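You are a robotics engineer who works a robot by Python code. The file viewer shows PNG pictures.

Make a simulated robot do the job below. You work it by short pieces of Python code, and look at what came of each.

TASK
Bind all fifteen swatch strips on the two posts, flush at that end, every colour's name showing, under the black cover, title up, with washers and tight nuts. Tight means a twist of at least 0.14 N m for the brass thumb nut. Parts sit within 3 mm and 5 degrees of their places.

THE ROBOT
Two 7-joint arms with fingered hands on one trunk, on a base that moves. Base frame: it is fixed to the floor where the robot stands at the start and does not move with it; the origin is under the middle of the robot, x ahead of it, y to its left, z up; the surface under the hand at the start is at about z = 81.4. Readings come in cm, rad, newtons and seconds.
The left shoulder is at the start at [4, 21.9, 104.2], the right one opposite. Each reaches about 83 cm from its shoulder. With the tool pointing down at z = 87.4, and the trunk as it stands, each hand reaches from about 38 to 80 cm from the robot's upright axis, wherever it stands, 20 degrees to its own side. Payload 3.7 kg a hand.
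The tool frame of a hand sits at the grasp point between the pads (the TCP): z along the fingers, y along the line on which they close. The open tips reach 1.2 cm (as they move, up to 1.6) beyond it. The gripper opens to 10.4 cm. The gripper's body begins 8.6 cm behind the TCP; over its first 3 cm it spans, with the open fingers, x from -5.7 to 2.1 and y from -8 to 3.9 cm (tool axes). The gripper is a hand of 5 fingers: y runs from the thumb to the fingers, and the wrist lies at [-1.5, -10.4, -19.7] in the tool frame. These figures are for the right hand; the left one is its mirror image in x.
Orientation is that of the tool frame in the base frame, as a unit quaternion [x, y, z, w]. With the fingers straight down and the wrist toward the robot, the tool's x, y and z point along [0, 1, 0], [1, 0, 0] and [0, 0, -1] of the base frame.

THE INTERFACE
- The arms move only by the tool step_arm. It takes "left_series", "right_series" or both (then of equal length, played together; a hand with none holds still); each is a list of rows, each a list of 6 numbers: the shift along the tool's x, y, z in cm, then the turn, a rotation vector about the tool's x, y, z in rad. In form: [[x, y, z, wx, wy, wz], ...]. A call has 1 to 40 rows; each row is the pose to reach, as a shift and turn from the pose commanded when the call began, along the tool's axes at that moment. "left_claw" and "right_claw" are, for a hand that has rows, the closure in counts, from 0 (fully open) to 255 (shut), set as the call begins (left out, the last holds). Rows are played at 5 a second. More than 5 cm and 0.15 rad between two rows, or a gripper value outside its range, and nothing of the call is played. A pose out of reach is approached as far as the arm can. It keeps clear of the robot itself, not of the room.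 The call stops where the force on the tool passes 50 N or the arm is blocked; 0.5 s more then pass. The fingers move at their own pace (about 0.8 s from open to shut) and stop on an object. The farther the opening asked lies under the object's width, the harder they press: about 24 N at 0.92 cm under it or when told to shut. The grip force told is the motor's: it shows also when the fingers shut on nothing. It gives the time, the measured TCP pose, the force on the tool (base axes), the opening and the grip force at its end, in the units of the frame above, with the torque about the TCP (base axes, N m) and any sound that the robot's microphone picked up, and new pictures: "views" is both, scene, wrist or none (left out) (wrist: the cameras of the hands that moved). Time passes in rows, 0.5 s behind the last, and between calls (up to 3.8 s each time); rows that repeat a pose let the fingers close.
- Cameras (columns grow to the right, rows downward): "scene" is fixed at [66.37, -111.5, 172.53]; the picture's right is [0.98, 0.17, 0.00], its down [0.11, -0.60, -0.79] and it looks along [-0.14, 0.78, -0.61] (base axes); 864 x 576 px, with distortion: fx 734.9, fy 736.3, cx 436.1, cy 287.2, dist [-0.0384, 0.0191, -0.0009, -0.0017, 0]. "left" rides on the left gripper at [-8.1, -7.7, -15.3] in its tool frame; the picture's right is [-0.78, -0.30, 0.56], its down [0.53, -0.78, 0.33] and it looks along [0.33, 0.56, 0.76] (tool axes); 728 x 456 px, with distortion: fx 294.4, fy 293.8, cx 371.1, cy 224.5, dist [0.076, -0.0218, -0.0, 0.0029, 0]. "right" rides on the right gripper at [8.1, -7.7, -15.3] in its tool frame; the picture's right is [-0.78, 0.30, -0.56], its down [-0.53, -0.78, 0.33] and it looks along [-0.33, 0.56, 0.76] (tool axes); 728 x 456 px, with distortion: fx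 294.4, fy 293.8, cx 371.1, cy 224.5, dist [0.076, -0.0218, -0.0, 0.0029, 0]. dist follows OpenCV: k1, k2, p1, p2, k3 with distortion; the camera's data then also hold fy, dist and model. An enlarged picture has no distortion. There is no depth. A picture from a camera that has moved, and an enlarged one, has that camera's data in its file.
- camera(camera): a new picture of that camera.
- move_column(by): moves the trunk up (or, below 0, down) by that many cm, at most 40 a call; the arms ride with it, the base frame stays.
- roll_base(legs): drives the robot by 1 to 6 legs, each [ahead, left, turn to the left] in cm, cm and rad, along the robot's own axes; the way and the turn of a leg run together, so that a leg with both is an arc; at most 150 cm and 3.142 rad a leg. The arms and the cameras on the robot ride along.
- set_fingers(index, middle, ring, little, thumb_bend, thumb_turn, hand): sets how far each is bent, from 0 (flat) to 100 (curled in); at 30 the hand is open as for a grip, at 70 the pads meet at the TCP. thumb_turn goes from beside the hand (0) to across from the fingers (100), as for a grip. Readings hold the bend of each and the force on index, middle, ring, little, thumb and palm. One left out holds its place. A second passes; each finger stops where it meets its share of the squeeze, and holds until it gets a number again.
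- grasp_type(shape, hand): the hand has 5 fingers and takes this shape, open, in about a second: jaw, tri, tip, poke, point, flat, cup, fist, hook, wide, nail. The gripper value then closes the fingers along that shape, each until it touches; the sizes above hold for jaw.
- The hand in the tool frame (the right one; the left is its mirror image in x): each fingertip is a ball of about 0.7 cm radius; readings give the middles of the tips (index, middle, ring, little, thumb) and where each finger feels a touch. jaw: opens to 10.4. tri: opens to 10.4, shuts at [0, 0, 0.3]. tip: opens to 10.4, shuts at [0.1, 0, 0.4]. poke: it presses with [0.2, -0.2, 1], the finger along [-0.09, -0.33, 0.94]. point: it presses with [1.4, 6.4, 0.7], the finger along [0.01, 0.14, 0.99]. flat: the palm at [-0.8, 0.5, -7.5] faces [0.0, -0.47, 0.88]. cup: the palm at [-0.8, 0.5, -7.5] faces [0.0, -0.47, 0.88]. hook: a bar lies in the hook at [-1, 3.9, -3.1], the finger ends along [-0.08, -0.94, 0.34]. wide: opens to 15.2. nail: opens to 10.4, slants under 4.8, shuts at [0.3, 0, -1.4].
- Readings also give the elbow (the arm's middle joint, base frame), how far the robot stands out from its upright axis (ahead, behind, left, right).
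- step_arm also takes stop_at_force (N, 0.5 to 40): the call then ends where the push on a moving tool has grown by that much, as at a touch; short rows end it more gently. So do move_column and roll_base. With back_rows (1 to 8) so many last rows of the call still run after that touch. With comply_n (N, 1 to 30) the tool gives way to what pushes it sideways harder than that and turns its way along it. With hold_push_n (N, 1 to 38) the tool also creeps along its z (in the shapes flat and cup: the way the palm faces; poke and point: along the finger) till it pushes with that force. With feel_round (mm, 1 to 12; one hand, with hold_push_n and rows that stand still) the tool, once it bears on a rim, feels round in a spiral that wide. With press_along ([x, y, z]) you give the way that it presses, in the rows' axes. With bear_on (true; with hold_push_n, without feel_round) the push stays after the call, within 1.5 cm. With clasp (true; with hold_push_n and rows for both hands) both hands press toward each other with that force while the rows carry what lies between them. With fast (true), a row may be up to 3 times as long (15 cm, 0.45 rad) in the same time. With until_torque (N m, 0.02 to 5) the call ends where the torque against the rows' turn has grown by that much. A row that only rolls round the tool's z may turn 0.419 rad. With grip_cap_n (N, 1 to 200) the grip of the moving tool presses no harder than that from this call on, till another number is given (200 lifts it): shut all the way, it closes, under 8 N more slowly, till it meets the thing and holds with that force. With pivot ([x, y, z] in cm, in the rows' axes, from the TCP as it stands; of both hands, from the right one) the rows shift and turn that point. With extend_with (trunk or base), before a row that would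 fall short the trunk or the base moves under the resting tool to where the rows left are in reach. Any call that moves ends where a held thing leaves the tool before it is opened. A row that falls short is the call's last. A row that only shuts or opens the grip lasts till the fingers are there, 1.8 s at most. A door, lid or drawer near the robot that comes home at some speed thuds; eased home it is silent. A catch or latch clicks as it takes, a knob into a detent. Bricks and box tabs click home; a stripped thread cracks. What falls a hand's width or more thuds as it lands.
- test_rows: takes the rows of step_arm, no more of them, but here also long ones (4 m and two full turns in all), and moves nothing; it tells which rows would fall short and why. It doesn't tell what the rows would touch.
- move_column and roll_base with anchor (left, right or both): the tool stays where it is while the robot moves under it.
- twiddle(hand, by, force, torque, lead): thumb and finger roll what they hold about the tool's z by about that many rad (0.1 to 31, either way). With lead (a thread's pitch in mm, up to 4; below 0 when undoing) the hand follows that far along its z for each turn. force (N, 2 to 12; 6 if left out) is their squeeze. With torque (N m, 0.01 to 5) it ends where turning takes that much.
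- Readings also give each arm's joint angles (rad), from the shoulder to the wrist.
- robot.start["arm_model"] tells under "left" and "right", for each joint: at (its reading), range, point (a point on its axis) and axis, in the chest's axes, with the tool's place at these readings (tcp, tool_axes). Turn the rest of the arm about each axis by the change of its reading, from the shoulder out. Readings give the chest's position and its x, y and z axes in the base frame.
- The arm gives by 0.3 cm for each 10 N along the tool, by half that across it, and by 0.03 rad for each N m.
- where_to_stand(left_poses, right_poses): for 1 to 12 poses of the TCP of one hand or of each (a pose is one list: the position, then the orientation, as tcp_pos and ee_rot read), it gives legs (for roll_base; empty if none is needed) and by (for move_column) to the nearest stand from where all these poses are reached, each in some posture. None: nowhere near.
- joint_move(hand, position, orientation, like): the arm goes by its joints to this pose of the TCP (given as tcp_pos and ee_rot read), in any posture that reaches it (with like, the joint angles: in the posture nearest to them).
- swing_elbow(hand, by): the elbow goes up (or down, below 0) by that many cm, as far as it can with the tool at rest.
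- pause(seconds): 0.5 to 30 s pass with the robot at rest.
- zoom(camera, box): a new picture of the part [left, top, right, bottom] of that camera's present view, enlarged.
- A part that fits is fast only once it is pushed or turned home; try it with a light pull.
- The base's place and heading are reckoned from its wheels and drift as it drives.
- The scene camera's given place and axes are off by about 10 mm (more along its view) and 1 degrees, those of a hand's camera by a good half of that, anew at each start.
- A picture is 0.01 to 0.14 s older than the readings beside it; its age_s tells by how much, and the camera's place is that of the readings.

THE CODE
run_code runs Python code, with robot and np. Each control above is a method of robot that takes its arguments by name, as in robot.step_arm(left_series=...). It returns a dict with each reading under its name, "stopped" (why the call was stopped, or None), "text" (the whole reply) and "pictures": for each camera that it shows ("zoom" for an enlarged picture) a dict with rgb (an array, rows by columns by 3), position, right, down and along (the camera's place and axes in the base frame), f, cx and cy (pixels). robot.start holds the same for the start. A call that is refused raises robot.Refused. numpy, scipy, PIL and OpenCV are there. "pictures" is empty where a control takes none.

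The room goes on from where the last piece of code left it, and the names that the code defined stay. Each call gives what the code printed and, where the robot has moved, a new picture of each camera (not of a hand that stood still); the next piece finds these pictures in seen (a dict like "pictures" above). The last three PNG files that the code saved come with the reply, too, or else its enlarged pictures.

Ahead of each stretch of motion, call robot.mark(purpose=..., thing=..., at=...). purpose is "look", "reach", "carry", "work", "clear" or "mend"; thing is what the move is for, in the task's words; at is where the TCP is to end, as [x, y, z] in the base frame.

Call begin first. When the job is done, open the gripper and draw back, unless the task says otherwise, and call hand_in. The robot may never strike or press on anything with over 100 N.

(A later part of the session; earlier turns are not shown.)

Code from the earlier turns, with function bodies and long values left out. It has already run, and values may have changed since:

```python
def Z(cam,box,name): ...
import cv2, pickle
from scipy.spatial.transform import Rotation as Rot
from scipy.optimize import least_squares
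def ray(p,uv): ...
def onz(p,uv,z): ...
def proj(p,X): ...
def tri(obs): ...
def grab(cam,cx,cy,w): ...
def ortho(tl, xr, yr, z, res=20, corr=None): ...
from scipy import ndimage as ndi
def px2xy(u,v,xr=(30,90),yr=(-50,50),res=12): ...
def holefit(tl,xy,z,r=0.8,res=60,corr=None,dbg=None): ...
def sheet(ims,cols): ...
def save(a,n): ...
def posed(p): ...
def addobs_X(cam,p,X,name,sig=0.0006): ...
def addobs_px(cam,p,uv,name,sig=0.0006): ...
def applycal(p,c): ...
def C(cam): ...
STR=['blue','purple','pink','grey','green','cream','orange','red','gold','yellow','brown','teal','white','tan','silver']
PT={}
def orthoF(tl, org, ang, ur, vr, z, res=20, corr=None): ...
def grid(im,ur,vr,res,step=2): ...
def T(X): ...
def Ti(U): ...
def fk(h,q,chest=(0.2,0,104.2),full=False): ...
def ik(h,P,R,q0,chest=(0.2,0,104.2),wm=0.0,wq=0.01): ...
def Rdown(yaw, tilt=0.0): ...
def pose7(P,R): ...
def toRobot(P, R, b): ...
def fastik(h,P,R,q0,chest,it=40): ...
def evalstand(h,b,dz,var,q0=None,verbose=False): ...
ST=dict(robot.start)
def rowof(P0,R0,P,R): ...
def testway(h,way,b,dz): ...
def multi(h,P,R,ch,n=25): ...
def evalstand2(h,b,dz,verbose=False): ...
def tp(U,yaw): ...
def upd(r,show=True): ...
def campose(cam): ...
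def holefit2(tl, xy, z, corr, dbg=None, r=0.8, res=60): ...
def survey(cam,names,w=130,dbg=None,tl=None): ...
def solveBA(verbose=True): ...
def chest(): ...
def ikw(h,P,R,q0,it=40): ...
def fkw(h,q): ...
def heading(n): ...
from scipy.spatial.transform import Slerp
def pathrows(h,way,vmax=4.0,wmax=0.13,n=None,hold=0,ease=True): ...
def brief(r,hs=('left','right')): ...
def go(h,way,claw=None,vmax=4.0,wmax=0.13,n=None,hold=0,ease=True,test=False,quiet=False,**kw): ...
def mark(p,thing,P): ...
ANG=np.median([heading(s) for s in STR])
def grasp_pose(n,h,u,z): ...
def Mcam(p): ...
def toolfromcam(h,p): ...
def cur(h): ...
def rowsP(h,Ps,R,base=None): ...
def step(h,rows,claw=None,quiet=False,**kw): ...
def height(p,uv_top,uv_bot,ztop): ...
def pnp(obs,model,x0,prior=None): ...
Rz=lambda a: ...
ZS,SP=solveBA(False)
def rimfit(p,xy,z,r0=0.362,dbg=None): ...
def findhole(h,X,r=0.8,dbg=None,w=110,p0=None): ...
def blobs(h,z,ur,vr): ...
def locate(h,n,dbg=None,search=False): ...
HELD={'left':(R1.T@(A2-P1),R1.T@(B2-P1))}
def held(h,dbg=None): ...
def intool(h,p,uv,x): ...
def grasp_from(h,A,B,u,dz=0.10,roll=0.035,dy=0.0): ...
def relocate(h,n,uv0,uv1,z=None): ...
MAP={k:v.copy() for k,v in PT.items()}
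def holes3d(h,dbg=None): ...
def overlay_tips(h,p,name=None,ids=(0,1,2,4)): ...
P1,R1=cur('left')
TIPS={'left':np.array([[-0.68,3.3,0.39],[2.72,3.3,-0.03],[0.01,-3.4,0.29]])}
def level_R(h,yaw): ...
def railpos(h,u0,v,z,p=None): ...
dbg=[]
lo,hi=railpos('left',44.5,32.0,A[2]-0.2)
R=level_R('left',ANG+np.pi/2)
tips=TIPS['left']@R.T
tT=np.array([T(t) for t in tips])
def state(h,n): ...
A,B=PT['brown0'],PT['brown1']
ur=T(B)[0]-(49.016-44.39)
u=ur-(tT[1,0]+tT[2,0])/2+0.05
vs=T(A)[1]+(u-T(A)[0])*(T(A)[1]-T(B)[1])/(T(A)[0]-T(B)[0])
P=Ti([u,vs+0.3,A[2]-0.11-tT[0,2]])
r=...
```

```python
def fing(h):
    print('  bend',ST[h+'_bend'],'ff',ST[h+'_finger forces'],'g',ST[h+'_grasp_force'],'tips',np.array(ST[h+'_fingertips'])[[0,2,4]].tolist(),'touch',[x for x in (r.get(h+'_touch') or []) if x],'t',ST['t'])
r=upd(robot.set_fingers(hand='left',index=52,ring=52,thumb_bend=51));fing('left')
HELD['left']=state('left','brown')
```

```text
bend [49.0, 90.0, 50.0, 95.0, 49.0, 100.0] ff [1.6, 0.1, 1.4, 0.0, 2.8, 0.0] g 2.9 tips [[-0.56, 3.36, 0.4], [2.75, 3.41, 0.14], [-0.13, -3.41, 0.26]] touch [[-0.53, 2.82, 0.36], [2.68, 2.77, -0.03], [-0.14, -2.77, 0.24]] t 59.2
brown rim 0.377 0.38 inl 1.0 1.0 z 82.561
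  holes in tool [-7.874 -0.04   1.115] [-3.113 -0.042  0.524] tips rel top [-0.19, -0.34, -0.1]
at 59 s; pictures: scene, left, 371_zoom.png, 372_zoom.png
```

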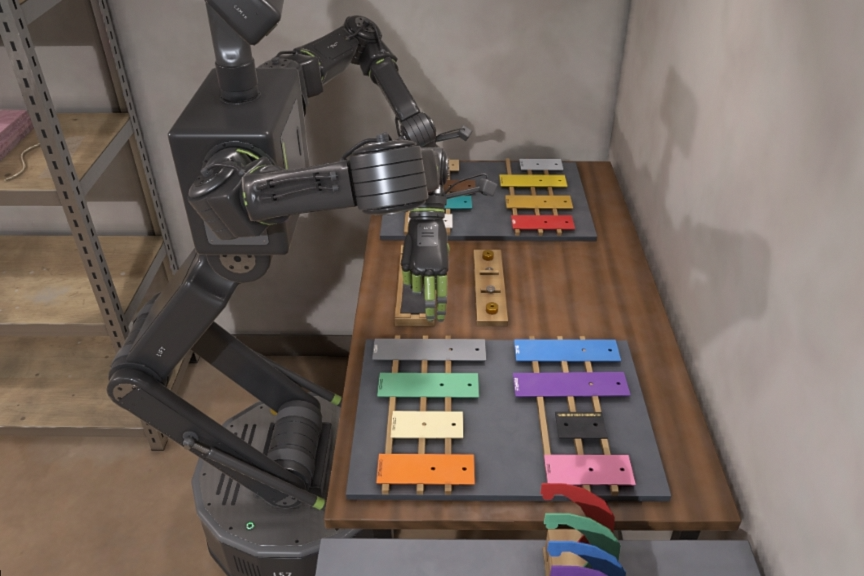

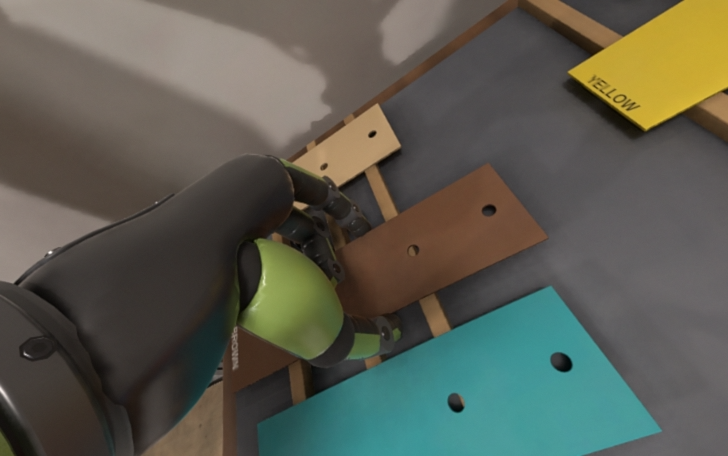

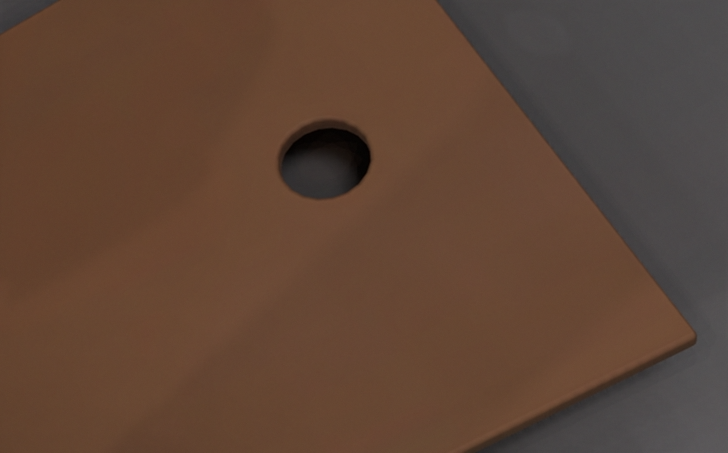

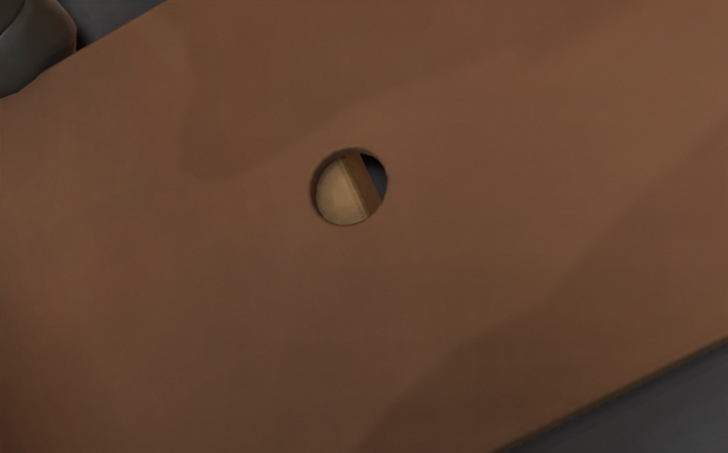

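```python
P0,R0=cur('left')
mark('carry','brown swatch strip',P0+[0,0,1.6])
r=step('left',rowsP('left',[P0+[0,0,z] for z in [0.3,0.9,1.6]],R0,(P0,R0)));fing('left')
dbg=[];a,b_=held('left',dbg);print(HELD['left'])
save(sheet(dbg,2),'b.png');save(grab('left',440,250,300)['rgb'],'a.png')
```

```text
left T [45.91 35.79 84.36] yaw 90.25 z [0.123 0.021] F [0.1, 0.5, -0.1] M [-0.01, 0.01, 0.0] gap 5.28 g 3.7 ff [1.5, 0.0, 1.6, 0.0, 3.1, 0.1]
  bend [50.0, 90.0, 50.0, 95.0, 51.0, 100.0] ff [1.5, 0.0, 1.6, 0.0, 3.1, 0.1] g 3.7 tips [[-0.59, 3.38, 0.49], [2.66, 3.35, 0.04], [-0.04, -3.48, 0.45]] touch [[-0.58, 2.68, 0.48], [2.73, 2.77, 0.16], [-0.14, -2.9, 0.33]] t 60.2
held [-7.896 -0.127  1.196] [-3.141 -0.102  0.568] change [-0.031 -0.043  0.02   0.008  0.006] cost 0.8
(array([-7.874, -0.04 ,  1.115]), array([-3.113, -0.042,  0.524]))
at 60 s; pictures: scene, left, b.png, a.png
```

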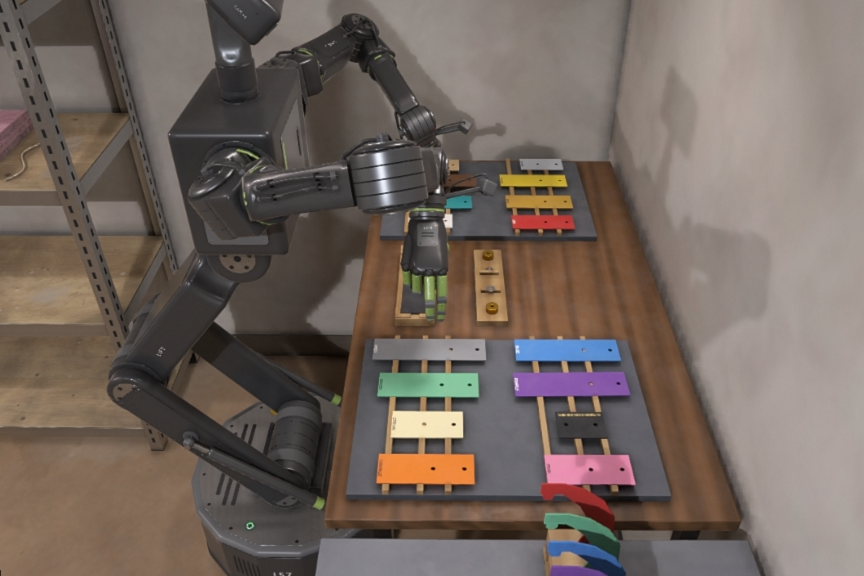

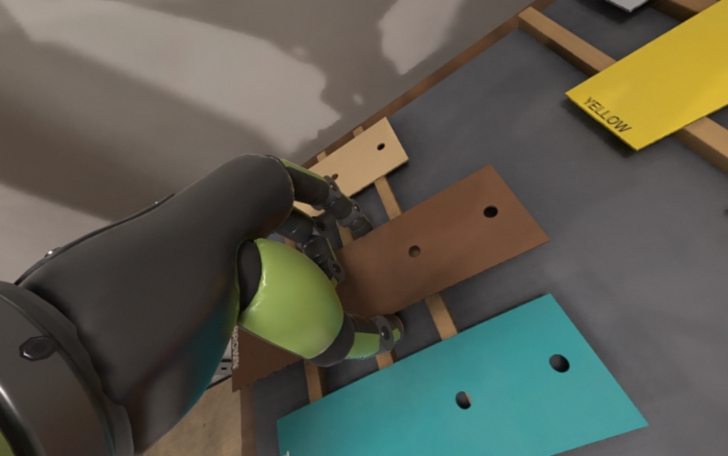

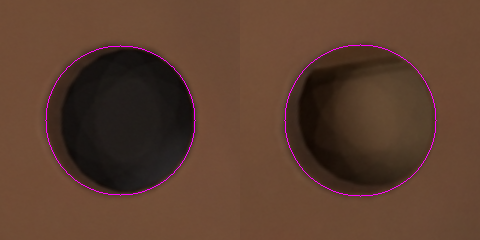

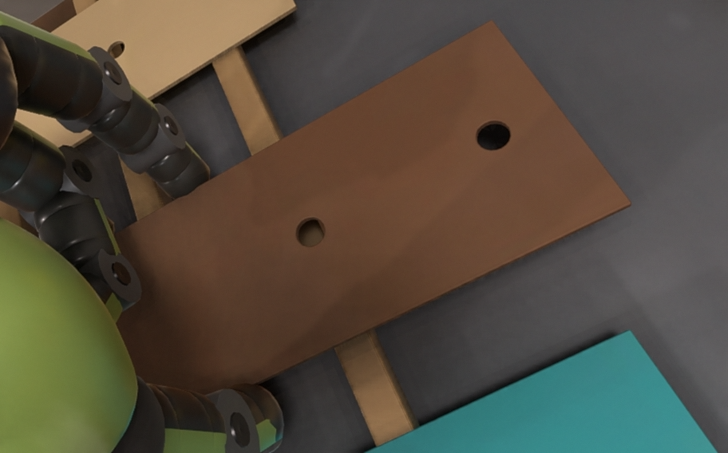

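```python
def tocam_tool(h,t,P,R):
    q=dict(t);q['position']=R.T@(t['position']-P)
    for k in ['right','down','along']: q[k]=R.T@t[k]
    return q
def rim3(p,Pq,Rq,x):
    # rim fit in the strip's own plane
    q=dict(p);q['position']=Rq.T@(p['position']-Pq)
    for k in ['right','down','along']: q[k]=Rq.T@p[k]
    xy,D,iou=holefit2([q],(x,0),0.,None)
    xy,rad,inl=rimfit(q,xy,0.,r0=0.376)
    return proj(q,np.r_[xy,0.]),rad,inl
SPOSE={}
def initpose(h,A,B,P,R):
    ex=(A-B)/np.linalg.norm(A-B);ez=R.T@np.array([0,0,1.]);ey=np.cross(ez,ex);ey/=np.linalg.norm(ey)
    SPOSE[h]=(A.copy(),np.stack([ex,ey,np.cross(ex,ey)],1))
def fitpose(h,th=0.2,name=None,use1=True,verbose=True):
    """full pose of the held strip in the tool frame (origin: top of the head hole)"""
    Pq,Rq=SPOSE[h];p0=campose(h);P,R=toolfromcam(h,p0);q0=tocam_tool(h,C(h)(p0),P,R)
    def zoomat(X,w): return tocam_tool(h,C(h)(grab(h,*proj(q0,X),w)),P,R)
    t=zoomat(Pq+Rq@np.array([-2.0,0,0]),260);hol=[]
    for x in ([0,-4.797] if use1 else [0]):
        z=zoomat(Pq+Rq@np.array([x,0,0]),110);uv,rad,inl=rim3(z,Pq,Rq,x)
        if inl>0.6: hol.append((z,uv,x))
        else: print('weak hole',x,round(inl,2))
    img=cv2.GaussianBlur(t['rgb'].astype(np.float32),(0,0),0.8)
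    Pq0,Rq0=Pq.copy(),Rq.copy()
    for it,wd in enumerate([None,0.2,0.08]):
        E=[]
        if wd:
            cam=Rq.T@(t['position']-Pq);xg=(Rq.T@(-Pq))[0]
            S=[((x,s*2.8),(0,s)) for s in(1,-1) for x in np.arange(max(xg+2.2,-6),1.3,0.15)]+[((1.5,y),(1,0)) for y in np.arange(-2.5,2.51,0.15)]
            for (x,y),nn in S:
                nn=np.array([*nn,0.]);m=np.array([x,y,0.]);vis=(cam-m)@nn>0
                m[2]=-th if vis else 0
                ds=np.arange(-wd,wd,0.004);uv=proj(t,Pq+(m+ds[:,None]*nn)@Rq.T).astype(np.float32)
                if uv.min()<2 or uv[:,0].max()>725 or uv[:,1].max()>453: continue
                pr=cv2.remap(img,uv[None,:,0],uv[None,:,1],cv2.INTER_LINEAR)[0]
                g=np.linalg.norm(ndi.gaussian_filter1d(pr,2.5,axis=0,order=1),axis=1)
                j=g.argmax()
                if g[j]>0.5 and 2<j<len(ds)-3: E.append((m,nn,uv[j]))
        M=np.array([e[0] for e in E]);NN=np.array([e[1] for e in E]);D=np.array([ray(t,e[2])[1] for e in E])
        def un(x): return Pq0+x[:3],Rq0@Rot.from_rotvec(x[3:]).as_matrix()
        def f(x):
            a,Rm=un(x);r=[(proj(z,a+Rm@np.array([xx,0,0]))-uv)/z['f']*17/0.003 for z,uv,xx in hol]
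            if len(E):
                o=Rm.T@(t['position']-a);d=D@Rm;X=o+d*((M[:,2]-o[2])/d[:,2])[:,None]
                r.append(((X-M)*NN).sum(1)/0.03)
            g=Rq0.T@(-Pq0);g[1:]=0
            r.append((a+Rm@g-Pq0-Rq0@g)/np.array([.3,.1,.1]));r.append(x[3:]/0.05)
            return np.concatenate(r)
        s=least_squares(f,np.zeros(6),loss='soft_l1');Pq,Rq=un(s.x)
    SPOSE[h]=(Pq,Rq)
    g=Rq.T@(-Pq);g[1:]=0;Rw=R@Rq
    if verbose: print('strip: hole0',Pq,'at grip',Pq+Rq@g,'world pitch(head up) %.4f roll %.4f'%(Rw[2,0],Rw[2,1]),'n',len(E),'cost %.1f'%s.cost)
    if name:
        im=t['rgb'].copy()
        for e in E: cv2.circle(im,(int(e[2][0]),int(e[2][1])),1,(255,0,255),-1)
        save(im,name)
    return Pq,Rq,P,R
P1,R1=cur('left');initpose('left',*HELD['left'],P1,R1)
fitpose('left',name='a.png');fitpose('left')
r=upd(robot.pause(seconds=2));fing('left')
fitpose('left');fitpose('left');
```

```text
strip: hole0 [-7.894 -0.053  1.271] at grip [0.032 0.029 0.256] world pitch(head up) -0.0025 roll -0.0099 n 130 cost 36.6
strip: hole0 [-7.893 -0.053  1.269] at grip [0.034 0.036 0.269] world pitch(head up) -0.0006 roll -0.0092 n 130 cost 34.9
  bend [50.0, 90.0, 50.0, 95.0, 51.0, 100.0] ff [1.5, 0.0, 1.7, 0.1, 3.1, 0.0] g 3.1 tips [[-0.59, 3.38, 0.49], [2.66, 3.35, 0.04], [-0.04, -3.48, 0.45]] touch [[-0.59, 2.69, 0.46], [2.79, 2.76, 0.11], [-0.11, -2.86, 0.35]] t 62.2
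strip: hole0 [-7.892 -0.052  1.271] at grip [0.034 0.036 0.271] world pitch(head up) -0.0009 roll -0.0091 n 130 cost 34.7
strip: hole0 [-7.893 -0.052  1.271] at grip [0.034 0.036 0.269] world pitch(head up) -0.0012 roll -0.0093 n 130 cost 34.6
at 62 s; pictures: scene, a.png
```

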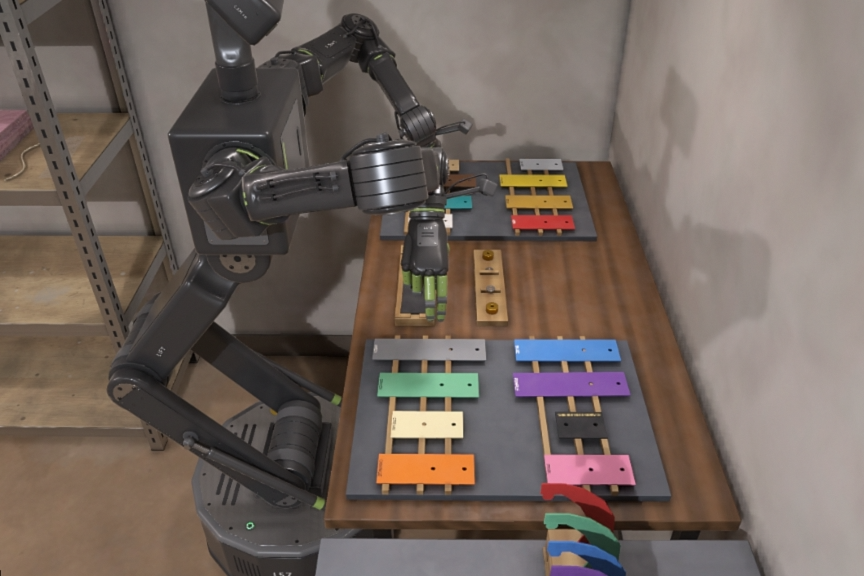

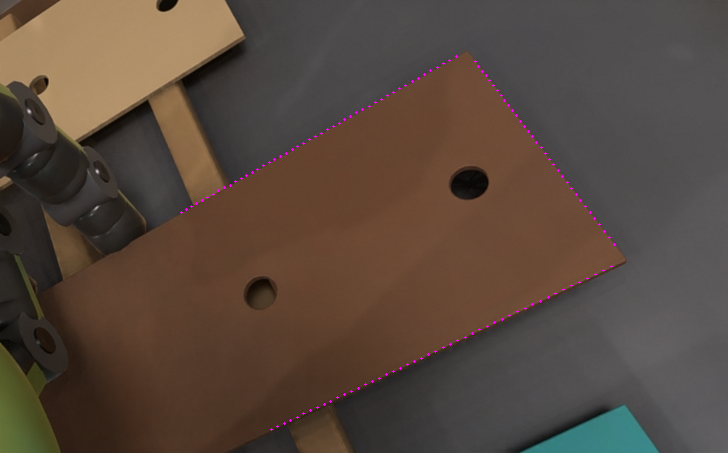

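```python
def place_pose(h,hole0,post_ang=None):
    """tool pose that puts the held strip level, its head hole at hole0, along the posts"""
    Pq,Rq=SPOSE[h];a=heading('post') if post_ang is None else post_ang
    R=Rz(a)@Rq.T;return np.array(hole0)-R@Pq,R
print(T(PT['post0']),T(PT['post1']))
Pp,Rp=place_pose('left',PT['post0']+Ti([-3.6,0,2.2]))
P0,R0=cur('left');sl=Slerp([0,1],Rot.from_matrix([R0,Rp]))
way=[(P0+[0,0,3.5],R0),(Ti([44,27,90.3]),sl(0.25).as_matrix()),(Ti([40,9,90.3]),sl(0.8).as_matrix()),(Pp,Rp)]
print(T(Pp))
rows=pathrows('left',way,vmax=3.0,wmax=0.11);print(len(rows),robot.test_rows(left_series=rows)['text'])
```

```text
[42.202  7.495 86.917] [42.197  2.702 86.924]
[38.631 -0.495 89.388]
19 every row is in reach
left fingertips at the last pose, as now bent (base frame): [[34.7, 5.8, 89.1], [39.7, 4.6, 93.3], [35.3, 2.5, 89.1], [40.1, 1.9, 95.0], [41.5, 6.4, 89.1]]
at 62 s; pictures: scene
```

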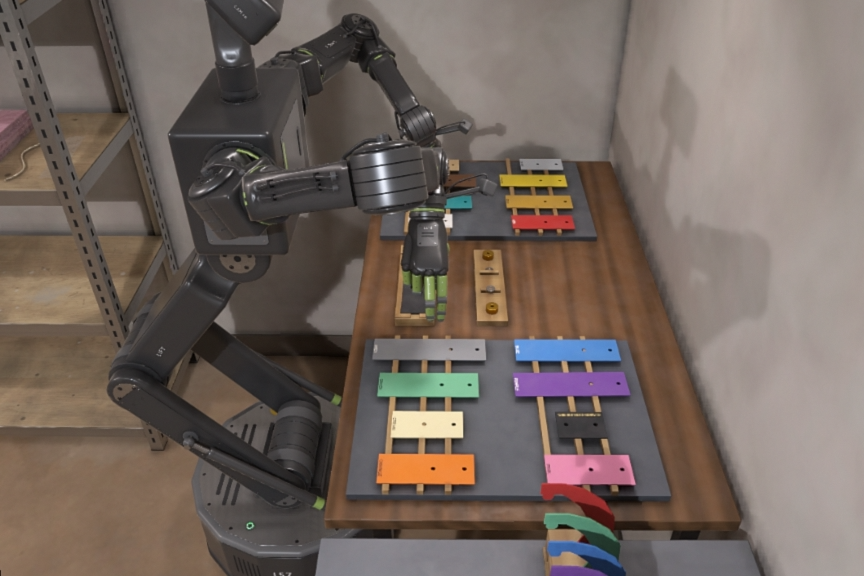

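```python
def go2(wayL,wayR,vmax=3.0,wmax=0.11,**kw):
    n=max(len(pathrows('left',wayL,vmax,wmax)),len(pathrows('right',wayR,vmax,wmax)))
    while True:
        a=pathrows('left',wayL,vmax,wmax,n=n);b_=pathrows('right',wayR,vmax,wmax,n=n)
        if len(a)==len(b_): break
        n=max(len(a),len(b_))
    t=robot.test_rows(left_series=a,right_series=b_)['text']
    if 'short' in t: raise RuntimeError(t)
    r=upd(robot.step_arm(left_series=a,right_series=b_,**kw));brief(r);return r
TIPS['right']=TIPS['left']*[-1,1,1]
mark('carry','brown swatch strip',Pp)
r=upd(robot.set_fingers(hand='right',index=45,middle=90,ring=45,little=95,thumb_bend=45));fing('right')
r=go2(way,[(Ti([46,-31,92]),level_R('right',ANG-np.pi/2))])
fing('left');fing('right')
fitpose('left',name='a.png');
q=C('left')(campose('left'))
zp0=grab('left',*proj(q,(PT['post0']+PT['post1'])/2),150);save(zp0['rgb'],'b.png')
```

```text
bend [45.0, 74.0, 81.0, 95.0, 46.0, 99.0] ff [0.0, 0.0, 0.0, 0.0, 0.0, 0.1] g 0.0 tips [[0.6, 3.93, 0.36], [-2.57, 0.02, -3.22], [0.1, -4.04, 0.26]] touch [] t 63.4
left T [38.5  -0.49 89.48] yaw -179.42 z [-0.027  0.12 ] F [-0.2, 0.3, 0.1] M [0.02, 0.0, -0.01] gap 5.27 g 3.5 ff [1.6, 0.0, 1.6, 0.0, 3.1, 0.0]
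right T [ 46.   -31.11  92.17] yaw -89.74 z [0.116 0.022] F [-0.3, 0.4, -1.0] M [0.0, -0.01, -0.05] gap 6.55 g 0.1 ff [0.1, 0.0, 0.0, 0.1, 0.0, 0.0]
  bend [50.0, 90.0, 50.0, 95.0, 51.0, 100.0] ff [1.6, 0.0, 1.6, 0.0, 3.1, 0.0] g 3.5 tips [[-0.59, 3.38, 0.49], [2.66, 3.35, 0.04], [0.02, -3.44, 0.43]] touch [[-0.59, 2.71, 0.52], [2.8, 2.8, 0.13], [-0.08, -2.98, 0.27]] t 68.5
  bend [45.0, 90.0, 45.0, 95.0, 44.0, 100.0] ff [0.1, 0.0, 0.0, 0.1, 0.0, 0.0] g 0.1 tips [[0.6, 3.93, 0.36], [-2.68, 4.02, 0.0], [0.1, -4.04, 0.26]] touch [] t 68.5
strip: hole0 [-7.902 -0.1    1.157] at grip [ 0.028 -0.029  0.24 ] world pitch(head up) 0.0084 roll 0.0088 n 130 cost 15.2
at 68 s; pictures: scene, right, left, a.png, b.png
```

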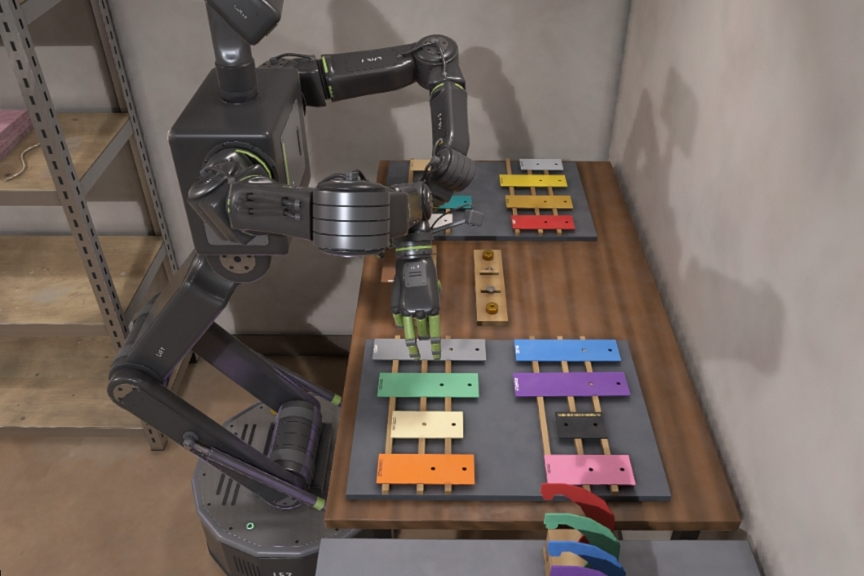

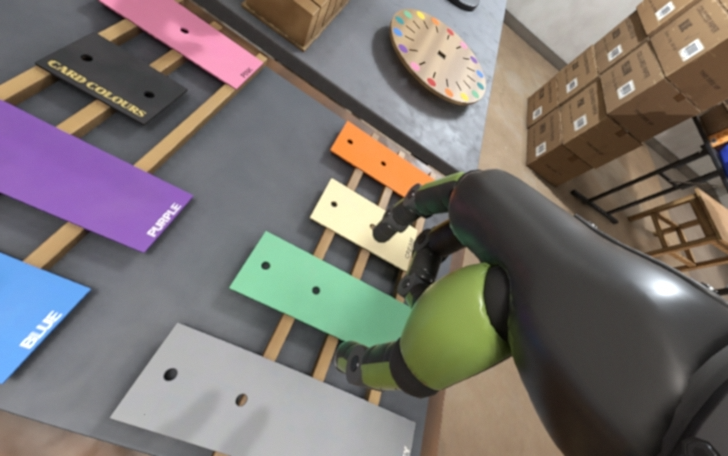

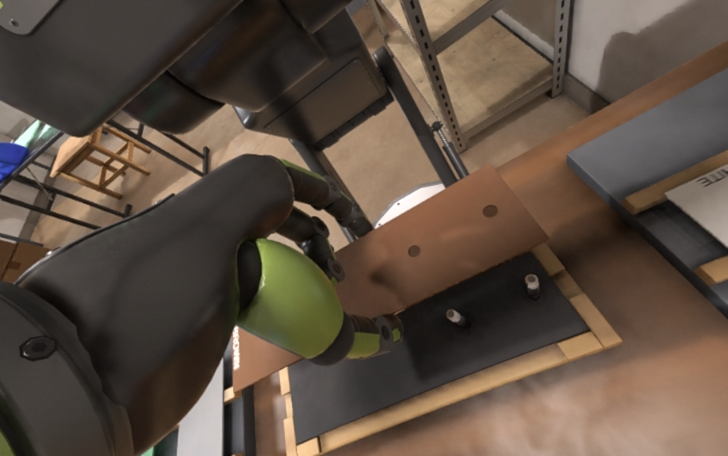

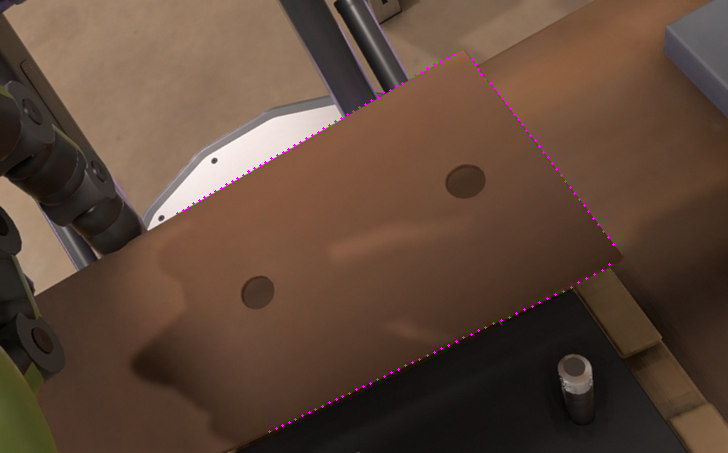

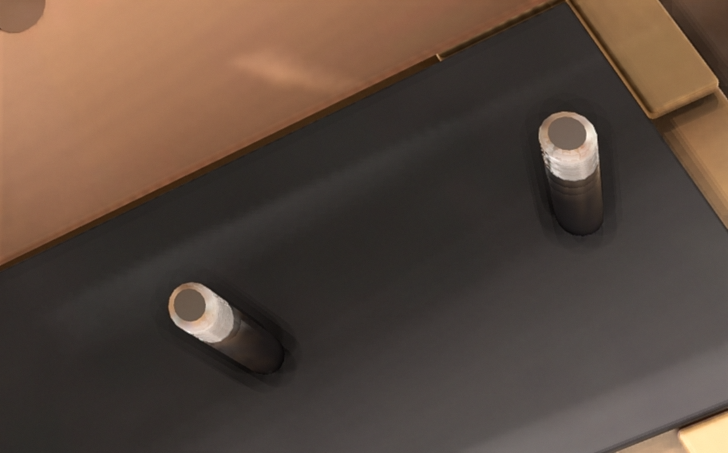

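```python
def topfit(p,X,r0=0.19):
    xy=np.array(X[:2],float);z=X[2];img=cv2.GaussianBlur(p['rgb'].astype(np.float32),(0,0),0.8)
    an=np.arange(48)*np.pi/24;D=np.stack([np.cos(an),np.sin(an)],1);rs=np.arange(r0-0.06,r0+0.06,0.003)
    for it in range(4):
        Xs=np.concatenate([xy+D[:,None,:]*rs[None,:,None],np.full((48,len(rs),1),z)],-1)
        uv=proj(p,Xs).astype(np.float32);pr=cv2.remap(img,uv[...,0],uv[...,1],cv2.INTER_LINEAR)
        g=np.linalg.norm(ndi.gaussian_filter1d(pr,2,axis=1,order=1),axis=2);pts=xy+D*rs[g.argmax(1)][:,None]
        s=least_squares(lambda x:(np.linalg.norm(pts-x[:2],axis=1)-x[2])/0.005,np.r_[xy,r0],loss='cauchy');xy=s.x[:2]
    return np.r_[xy,z],s.x[2]
def posts_from(p,uv0,uv1):
    z=PT['post0'][2];a,ra=topfit(p,onz(p,uv0,z));b_,rb=topfit(p,onz(p,uv1,z));o=p['position'];k=4.797/np.linalg.norm(a-b_)
    print('post flats r',round(ra,3),round(rb,3),'scale',round(k,4));return o+(a-o)*k,o+(b_-o)*k
zq=C('left')(zp0);Q0,Q1=posts_from(zq,(567,133),(189,305));print(T(Q0),T(Q1))
def blockimg(h,Q0,ang,side,t=None,res=80,m=0.0):
    # frame: origin at the head post, +u' along the posts toward the head; side=+1 is the far (+u) side
    zb=Q0[2]-4.47;ur=(-1.2-m,3.0+m);vr=(-4.3-m,-2.55+m) if side>0 else (2.55-m,4.3+m)
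    if t is None:
        c=Q0+Rz(ang)@np.array([np.mean(ur),np.mean(vr),-4.47]);t=C(h)(grab(h,*proj(C(h)(campose(h)),c),150))
    return orthoF([t],Q0,ang,ur,vr,zb,res),t
angq=np.arctan2(*(Q0-Q1)[1::-1]);print(np.degrees(angq-ANG))
im,tb=blockimg('left',Q0,angq,1,m=0.6);save(im,'a.png')
TEMPL={'left':blockimg('left',Q0,angq,1,t=tb)[0]};LEFTREF=(tb,Q0,angq)
```

```text
post flats r 0.196 0.196 scale 0.9979
[42.103  7.518 86.957] [42.108  2.721 86.957]
90.06949998186758
at 68 s; pictures: a.png
```

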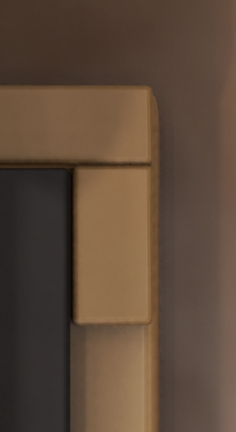

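```python
def matchjig(h,Q0,ang,side):
    im,t=blockimg(h,Q0,ang,side,m=0.5)
    def ed(a):
        g=cv2.GaussianBlur(np.log(a.astype(np.float32).sum(2)+30),(0,0),1.5)
        return np.sqrt(np.hypot(cv2.Sobel(g,cv2.CV_32F,1,0),cv2.Sobel(g,cv2.CV_32F,0,1)))
    s=cv2.matchTemplate(ed(im),ed(TEMPL[h]),cv2.TM_CCOEFF_NORMED);i,j=np.unravel_index(s.argmax(),s.shape)
    d=Rz(ang)@np.array([-(i-40)/80,-(j-40)/80,0]);print('jig match',round(float(s.max()),2),'shift',T(d).round(3))
    return Q0+d,im
Pq,Rq=SPOSE['left'];SPOSE['left']=(Pq+[0,0.016,0.033],Rq)
Pp,Rp=place_pose('left',Q0+[0,0,0.55],angq)
mark('carry','brown swatch strip',Pp)
r=go('left',[(Pp+Ti([-0.6,0,0.7]),Rp),(Pp,Rp)],n=6)
Pq,Rq,P1,R1=fitpose('left',name='a.png')
Qm,im=matchjig('left',Q0,angq,1)
H0=P1+R1@Pq;H1=H0-4.797*(R1@Rq)[:,0];print('hole0-post',T(H0-Qm),'hole1-post',T(H1-(Qm-Q0+Q1)))
def holeviews(h,H0,H1,Qa,Qb):
    q=C(h)(campose(h));ims=[]
    for H,Q in ((H0,Qa),(H1,Qb)):
        t=C(h)(grab(h,*proj(q,H),60));im=orthoF([t],Q,ANG,(-.7,.7),(-.7,.7),Q[2],250)
        cv2.circle(im,(175,175),49,(255,0,255),1);ims.append(im)
    return ims
save(sheet(holeviews('left',H0,H1,Qm,Qm-Q0+Q1)+[im],3),'b.png')
```

```text
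left T [42.16 -0.42 87.68] yaw -179.45 z [-0.021  0.115] F [-0.7, 0.0, -0.2] M [0.02, -0.02, 0.03] gap 5.27 g 3.1 ff [1.5, 0.1, 1.5, 0.1, 3.1, 0.0]
strip: hole0 [-7.9   -0.089  1.163] at grip [ 0.029 -0.025  0.245] world pitch(head up) 0.0018 roll -0.0011 n 115 cost 14.5
jig match 0.69 shift [0.062 0.    0.   ]
hole0-post [0.005 0.048 0.496] hole1-post [0.007 0.048 0.487]
at 70 s; pictures: scene, left, a.png, b.png
```

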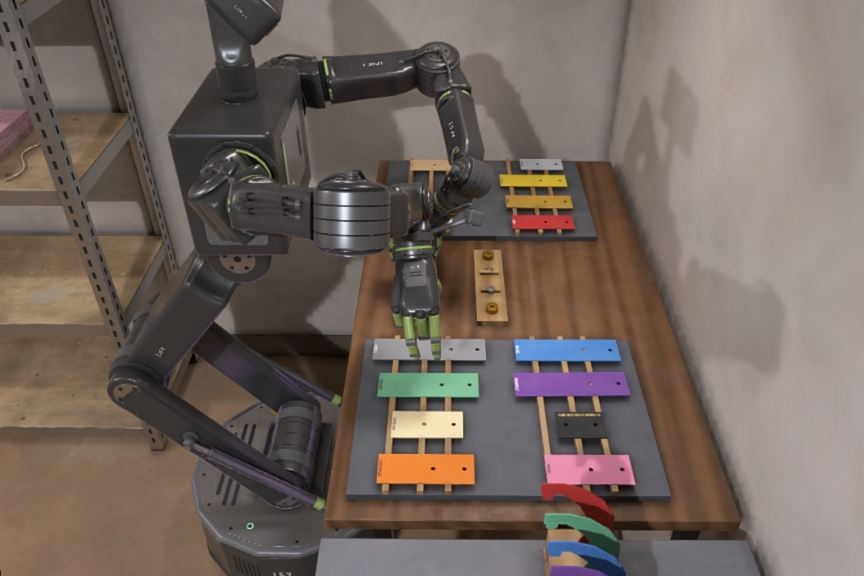

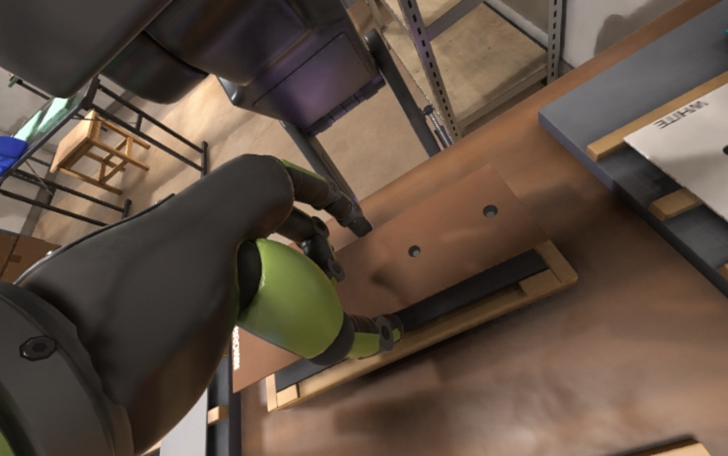

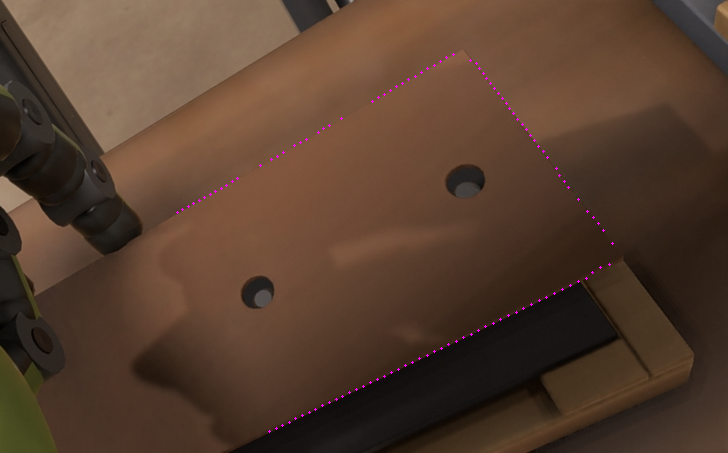

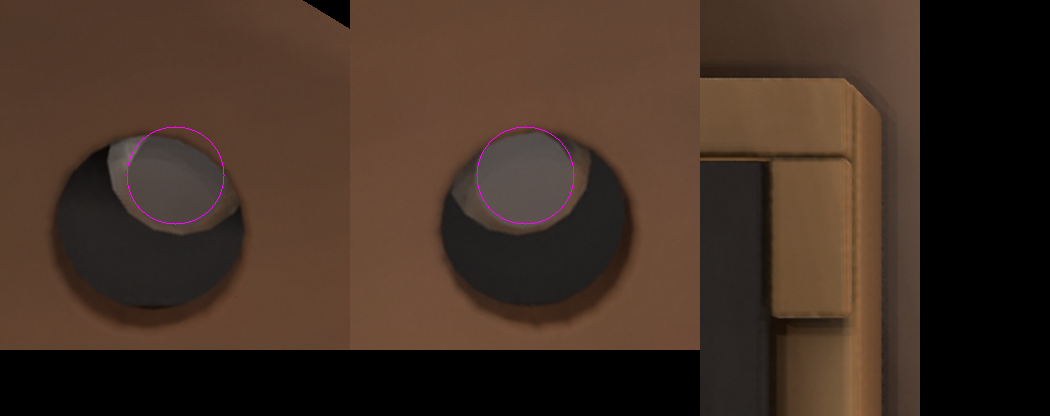

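```python
Pp,Rp=place_pose('left',Qm,angq)   # hole top level with the post top
zs=[0.4,0.2,-0.05,-0.35,-0.8,-1.4,-2.1,-2.8,-3.4,-3.8,-4.05,-4.15]
mark('carry','brown swatch strip',Pp+[0,0,zs[-1]])
r=step('left',rowsP('left',[Pp+[0,0,z] for z in zs],Rp),stop_at_force=4);fing('left')
Pq,Rq,P1,R1=fitpose('left',name='a.png');print(T(P1+R1@Pq-Qm))
```

```text
left T [42.01 -0.47 83.27] yaw -179.51 z [-0.019  0.115] F [0.5, 0.4, 0.5] M [0.02, 0.0, 0.0] gap 5.27 g 3.3 ff [1.6, 0.0, 1.5, 0.0, 3.5, 0.1]
  bend [50.0, 90.0, 50.0, 95.0, 51.0, 100.0] ff [1.6, 0.0, 1.5, 0.0, 3.5, 0.1] g 3.3 tips [[-0.59, 3.38, 0.49], [2.66, 3.35, 0.04], [0.02, -3.44, 0.43]] touch [[-0.66, 2.75, 0.47], [2.73, 2.71, 0.07], [-0.04, -3.03, 0.38]] t 72.8
weak hole 0 0.29
weak hole -4.797 0.35
strip: hole0 [-7.911 -0.056  1.202] at grip [ 0.029 -0.022  0.233] world pitch(head up) -0.0040 roll 0.0044 n 130 cost 5.7
[-0.167  0.012 -3.956]
at 73 s; pictures: scene, left, a.png
```

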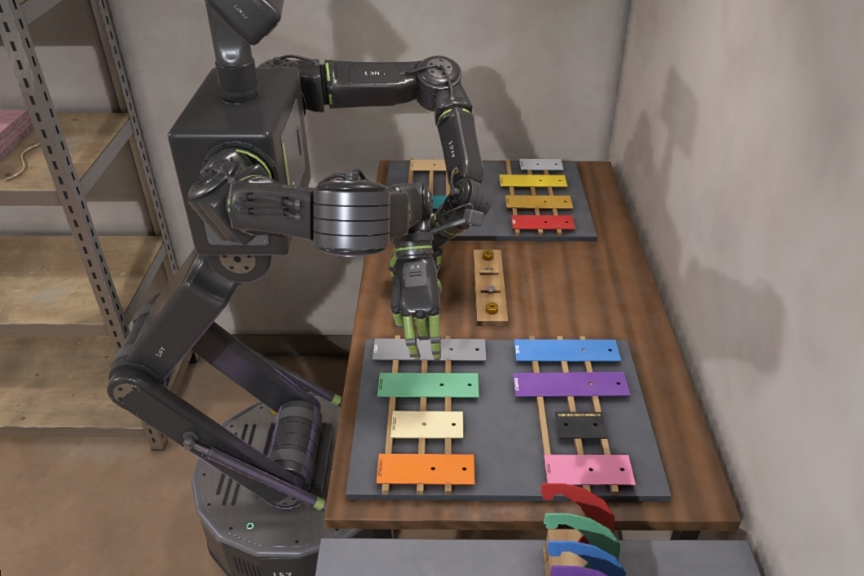

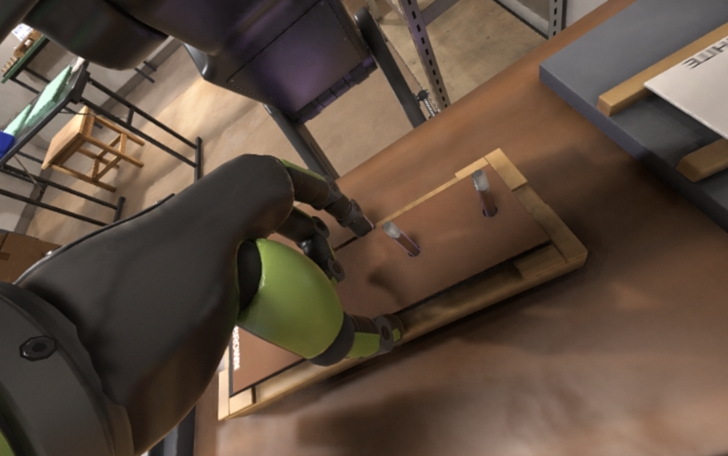

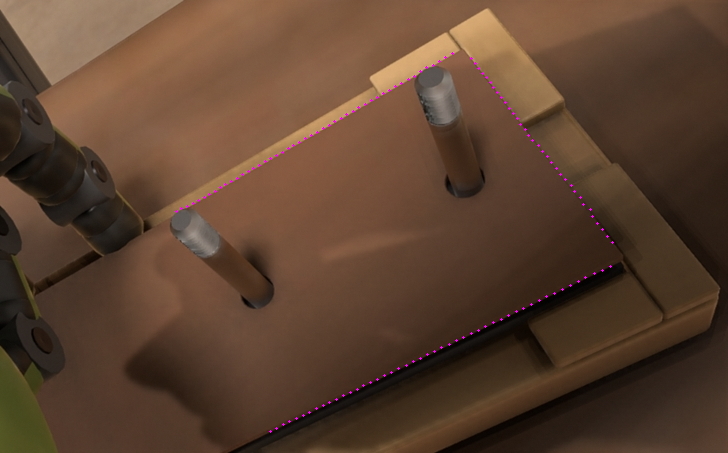

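```python
for s in STR+['cover']:
    if s!='brown': PT[s+'0'],PT[s+'1']=MAP[s+'0'].copy(),MAP[s+'1'].copy()
PT['teal0'],PT['teal1']=Ti([52.72,28.44,ZS]),Ti([47.93,28.27,ZS])
NAME={s:s+' swatch strip' for s in STR};NAME['tan']='beige swatch strip';NAME['cover']='black cover'
def grasp_target(h,A,B,rail2,dy=0.0,dz=0.0):
    d=A-B;e=np.arctan2(d[1],d[0])-ANG;e=np.clip(e,-0.008,0.05) if h=='left' else np.clip(e,-0.05,0.008)
    R=level_R(h,ANG+e+(np.pi/2 if h=='left' else -np.pi/2))
    tT=np.array([T(t) for t in TIPS[h]@R.T]);u=rail2-(tT[1,0]+tT[2,0])/2+0.05
    a,b_=T(A),T(B);v=a[1]+(u-a[0])*(a[1]-b_[1])/(a[0]-b_[0])
    return Ti([u,v+dy,a[2]-0.11-tT[0,2]+dz]),R
def rail2of(n): return 44.43 if T(PT[n+'0'])[0]<60 else 69.39
def pre(h,n,dz=2.3):
    P,R=grasp_target(h,PT[n+'0'],PT[n+'1'],rail2of(n));return P+[0,0,dz],R
def release(h,n):
    mark('clear',NAME[n],cur(h)[0]+[0,0,6])
    global r
    r=upd(robot.set_fingers(hand=h,index=45,ring=45,thumb_bend=45));fing(h)
def away(h,P,R,zc=90.6):
    P0,R0=cur(h);sl=Slerp([0,1],Rot.from_matrix([R0,R]));a=np.r_[P0[:2],zc];b_=np.r_[P[:2],zc]
    return [(np.r_[P0[:2],max(88.8,P0[2]+1.5)],R0),(a+(b_-a)*0.12,sl(0.1).as_matrix()),(a+(b_-a)*0.5,sl(0.55).as_matrix()),(a+(b_-a)*0.88-[0,0,1.5],sl(0.96).as_matrix()),(P,R)]
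release('left','brown')
Pl,Rl=pre('left','teal');Pr,Rr=pre('right','grey')
mark('reach',NAME['grey'],Pr)
P0,R0=cur('right')
r=go2(away('left',Pl,Rl),[(P0+Ti([0,1.5,-1]),Rr),(Pr+[0,0,1.5],Rr),(Pr,Rr)],vmax=4,wmax=0.125)
```

```text
bend [45.0, 90.0, 45.0, 95.0, 43.0, 100.0] ff [0.1, 0.0, 0.0, 0.0, 0.0, 0.0] g 0.0 tips [[-0.55, 3.92, 0.52], [2.67, 3.92, 0.05], [0.2, -4.14, 0.29]] touch [] t 73.8
left T [45.99 28.12 84.81] yaw 91.84 z [0.117 0.02 ] F [0.1, 0.3, 0.8] M [0.0, 0.0, -0.03] gap 6.65 g 0.0 ff [0.1, 0.0, 0.1, 0.0, 0.0, 0.0]
right T [ 45.86 -23.63  84.84] yaw -90.31 z [0.125 0.013] F [0.1, 0.1, 0.8] M [0.01, -0.02, 0.01] gap 6.54 g 0.1 ff [0.0, 0.0, 0.0, 0.0, 0.0, 0.0]
at 78 s; pictures: scene, right, left
```

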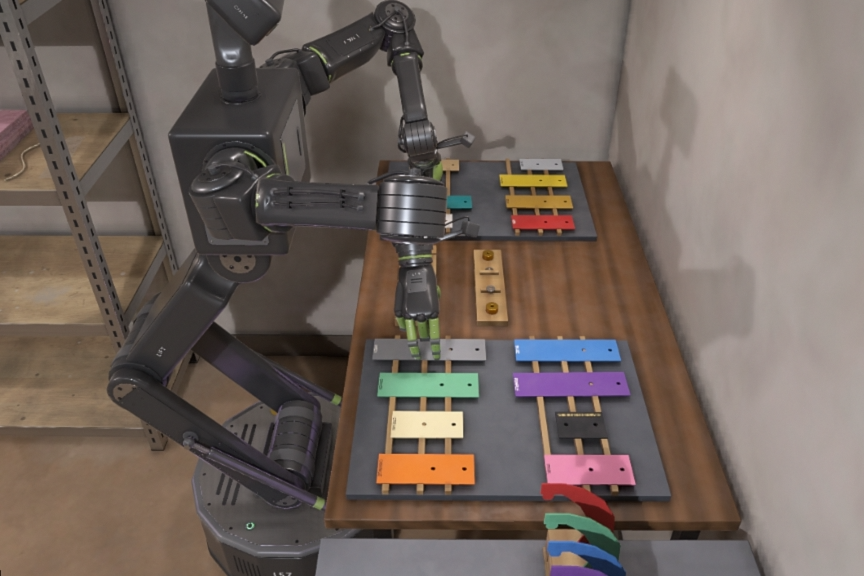

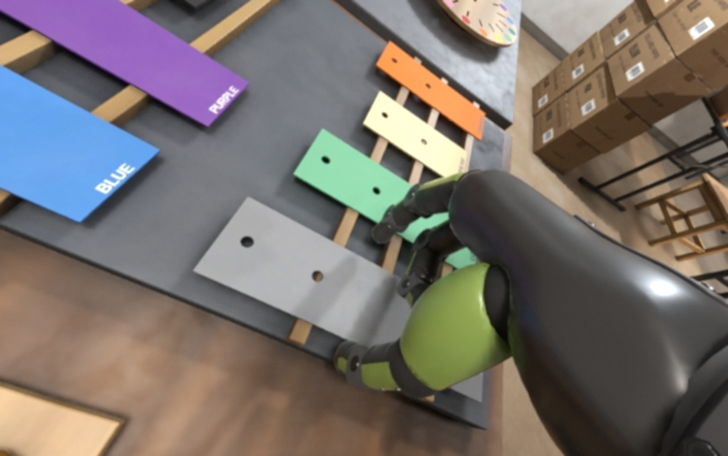

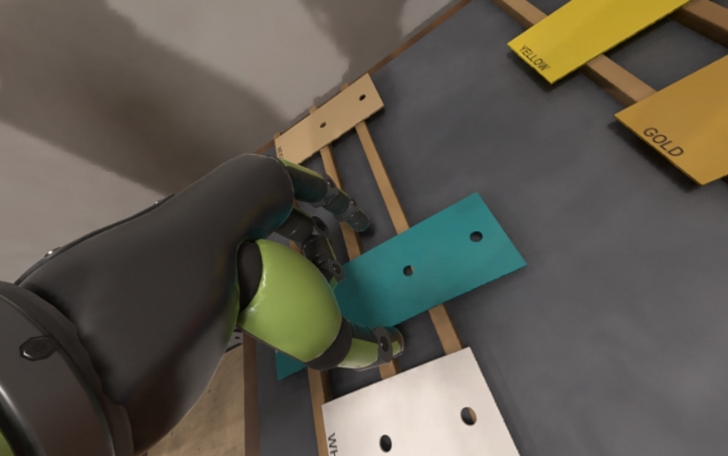

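```python
def findrail2(h,n,A,B):
    g=rail2of(n)+4.17;out=[]
    for s in (1,-1):
        lo,hi=railpos(h,g,T(B)[1]+s*3.35,A[2]-0.2)
        if abs(lo+0.5-g)<0.45 and 0.85<hi-lo<1.5: out.append(lo+0.5 if hi-lo>1.1 else (lo+hi)/2)
    print('rail 3',np.round(out,2))
    return (np.mean(out) if out else g)-4.17
def descend(h,n,dy=0.0,dz=0.0):
    global r
    dbg=[];A,B=locate(h,n,dbg);PT[n+'0'],PT[n+'1']=A,B
    assert abs(A[2]-ZS)<0.35
    P,R=grasp_target(h,A,B,findrail2(h,n,A,B),dy,dz)
    mark('reach',NAME[n],P);h0=cur(h)[0][2]-P[2]
    r=step(h,rowsP(h,[P+[0,0,z*h0] for z in [.87,.62,.38,.18,.05,0]],R),stop_at_force=4,grip_cap_n=4)
    assert not r['stopped']
    state(h,n)
def close(h,n):
    global r
    r=upd(robot.set_fingers(hand=h,index=52,ring=52,thumb_bend=51));fing(h)
    HELD[h]=state(h,n);initpose(h,*HELD[h],*cur(h))
descend('right','grey')
close('right','grey')
fitpose('right',name='a.png');
```

```text
grey rim 0.377 0.378 inl 1.0 1.0 z 82.425
rail 3 [48.54 48.55]
right T [ 45.76 -23.54  82.89] yaw -90.28 z [0.124 0.013] F [-0.4, 0.1, -0.3] M [0.0, 0.01, -0.01] gap 6.54 g 0.0 ff [0.1, 0.1, 0.1, 0.1, 0.0, 0.0]
grey rim 0.386 0.391 inl 1.0 0.81 z 82.687
  holes in tool [ 8.033 -0.025  1.209] [3.273 0.003 0.614] tips rel top [-0.05, -0.1, -0.07]
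  bend [50.0, 90.0, 50.0, 95.0, 49.0, 100.0] ff [1.2, 0.0, 1.1, 0.0, 2.3, 0.0] g 2.4 tips [[0.64, 3.28, 0.35], [-2.76, 3.36, 0.09], [0.1, -3.49, 0.31]] touch [[0.76, 2.75, 0.39], [-2.77, 2.67, 0.13], [0.11, -2.92, 0.29]] t 80.9
grey rim 0.38 0.384 inl 1.0 0.81 z 82.69
  holes in tool [8.021 0.081 1.228] [3.262 0.034 0.63 ] tips rel top [-0.03, -0.19, -0.1]
strip: hole0 [8.022 0.122 1.272] at grip [-0.033  0.059  0.262] world pitch(head up) 0.0002 roll 0.0205 n 132 cost 21.3
at 81 s; pictures: scene, right, a.png
```

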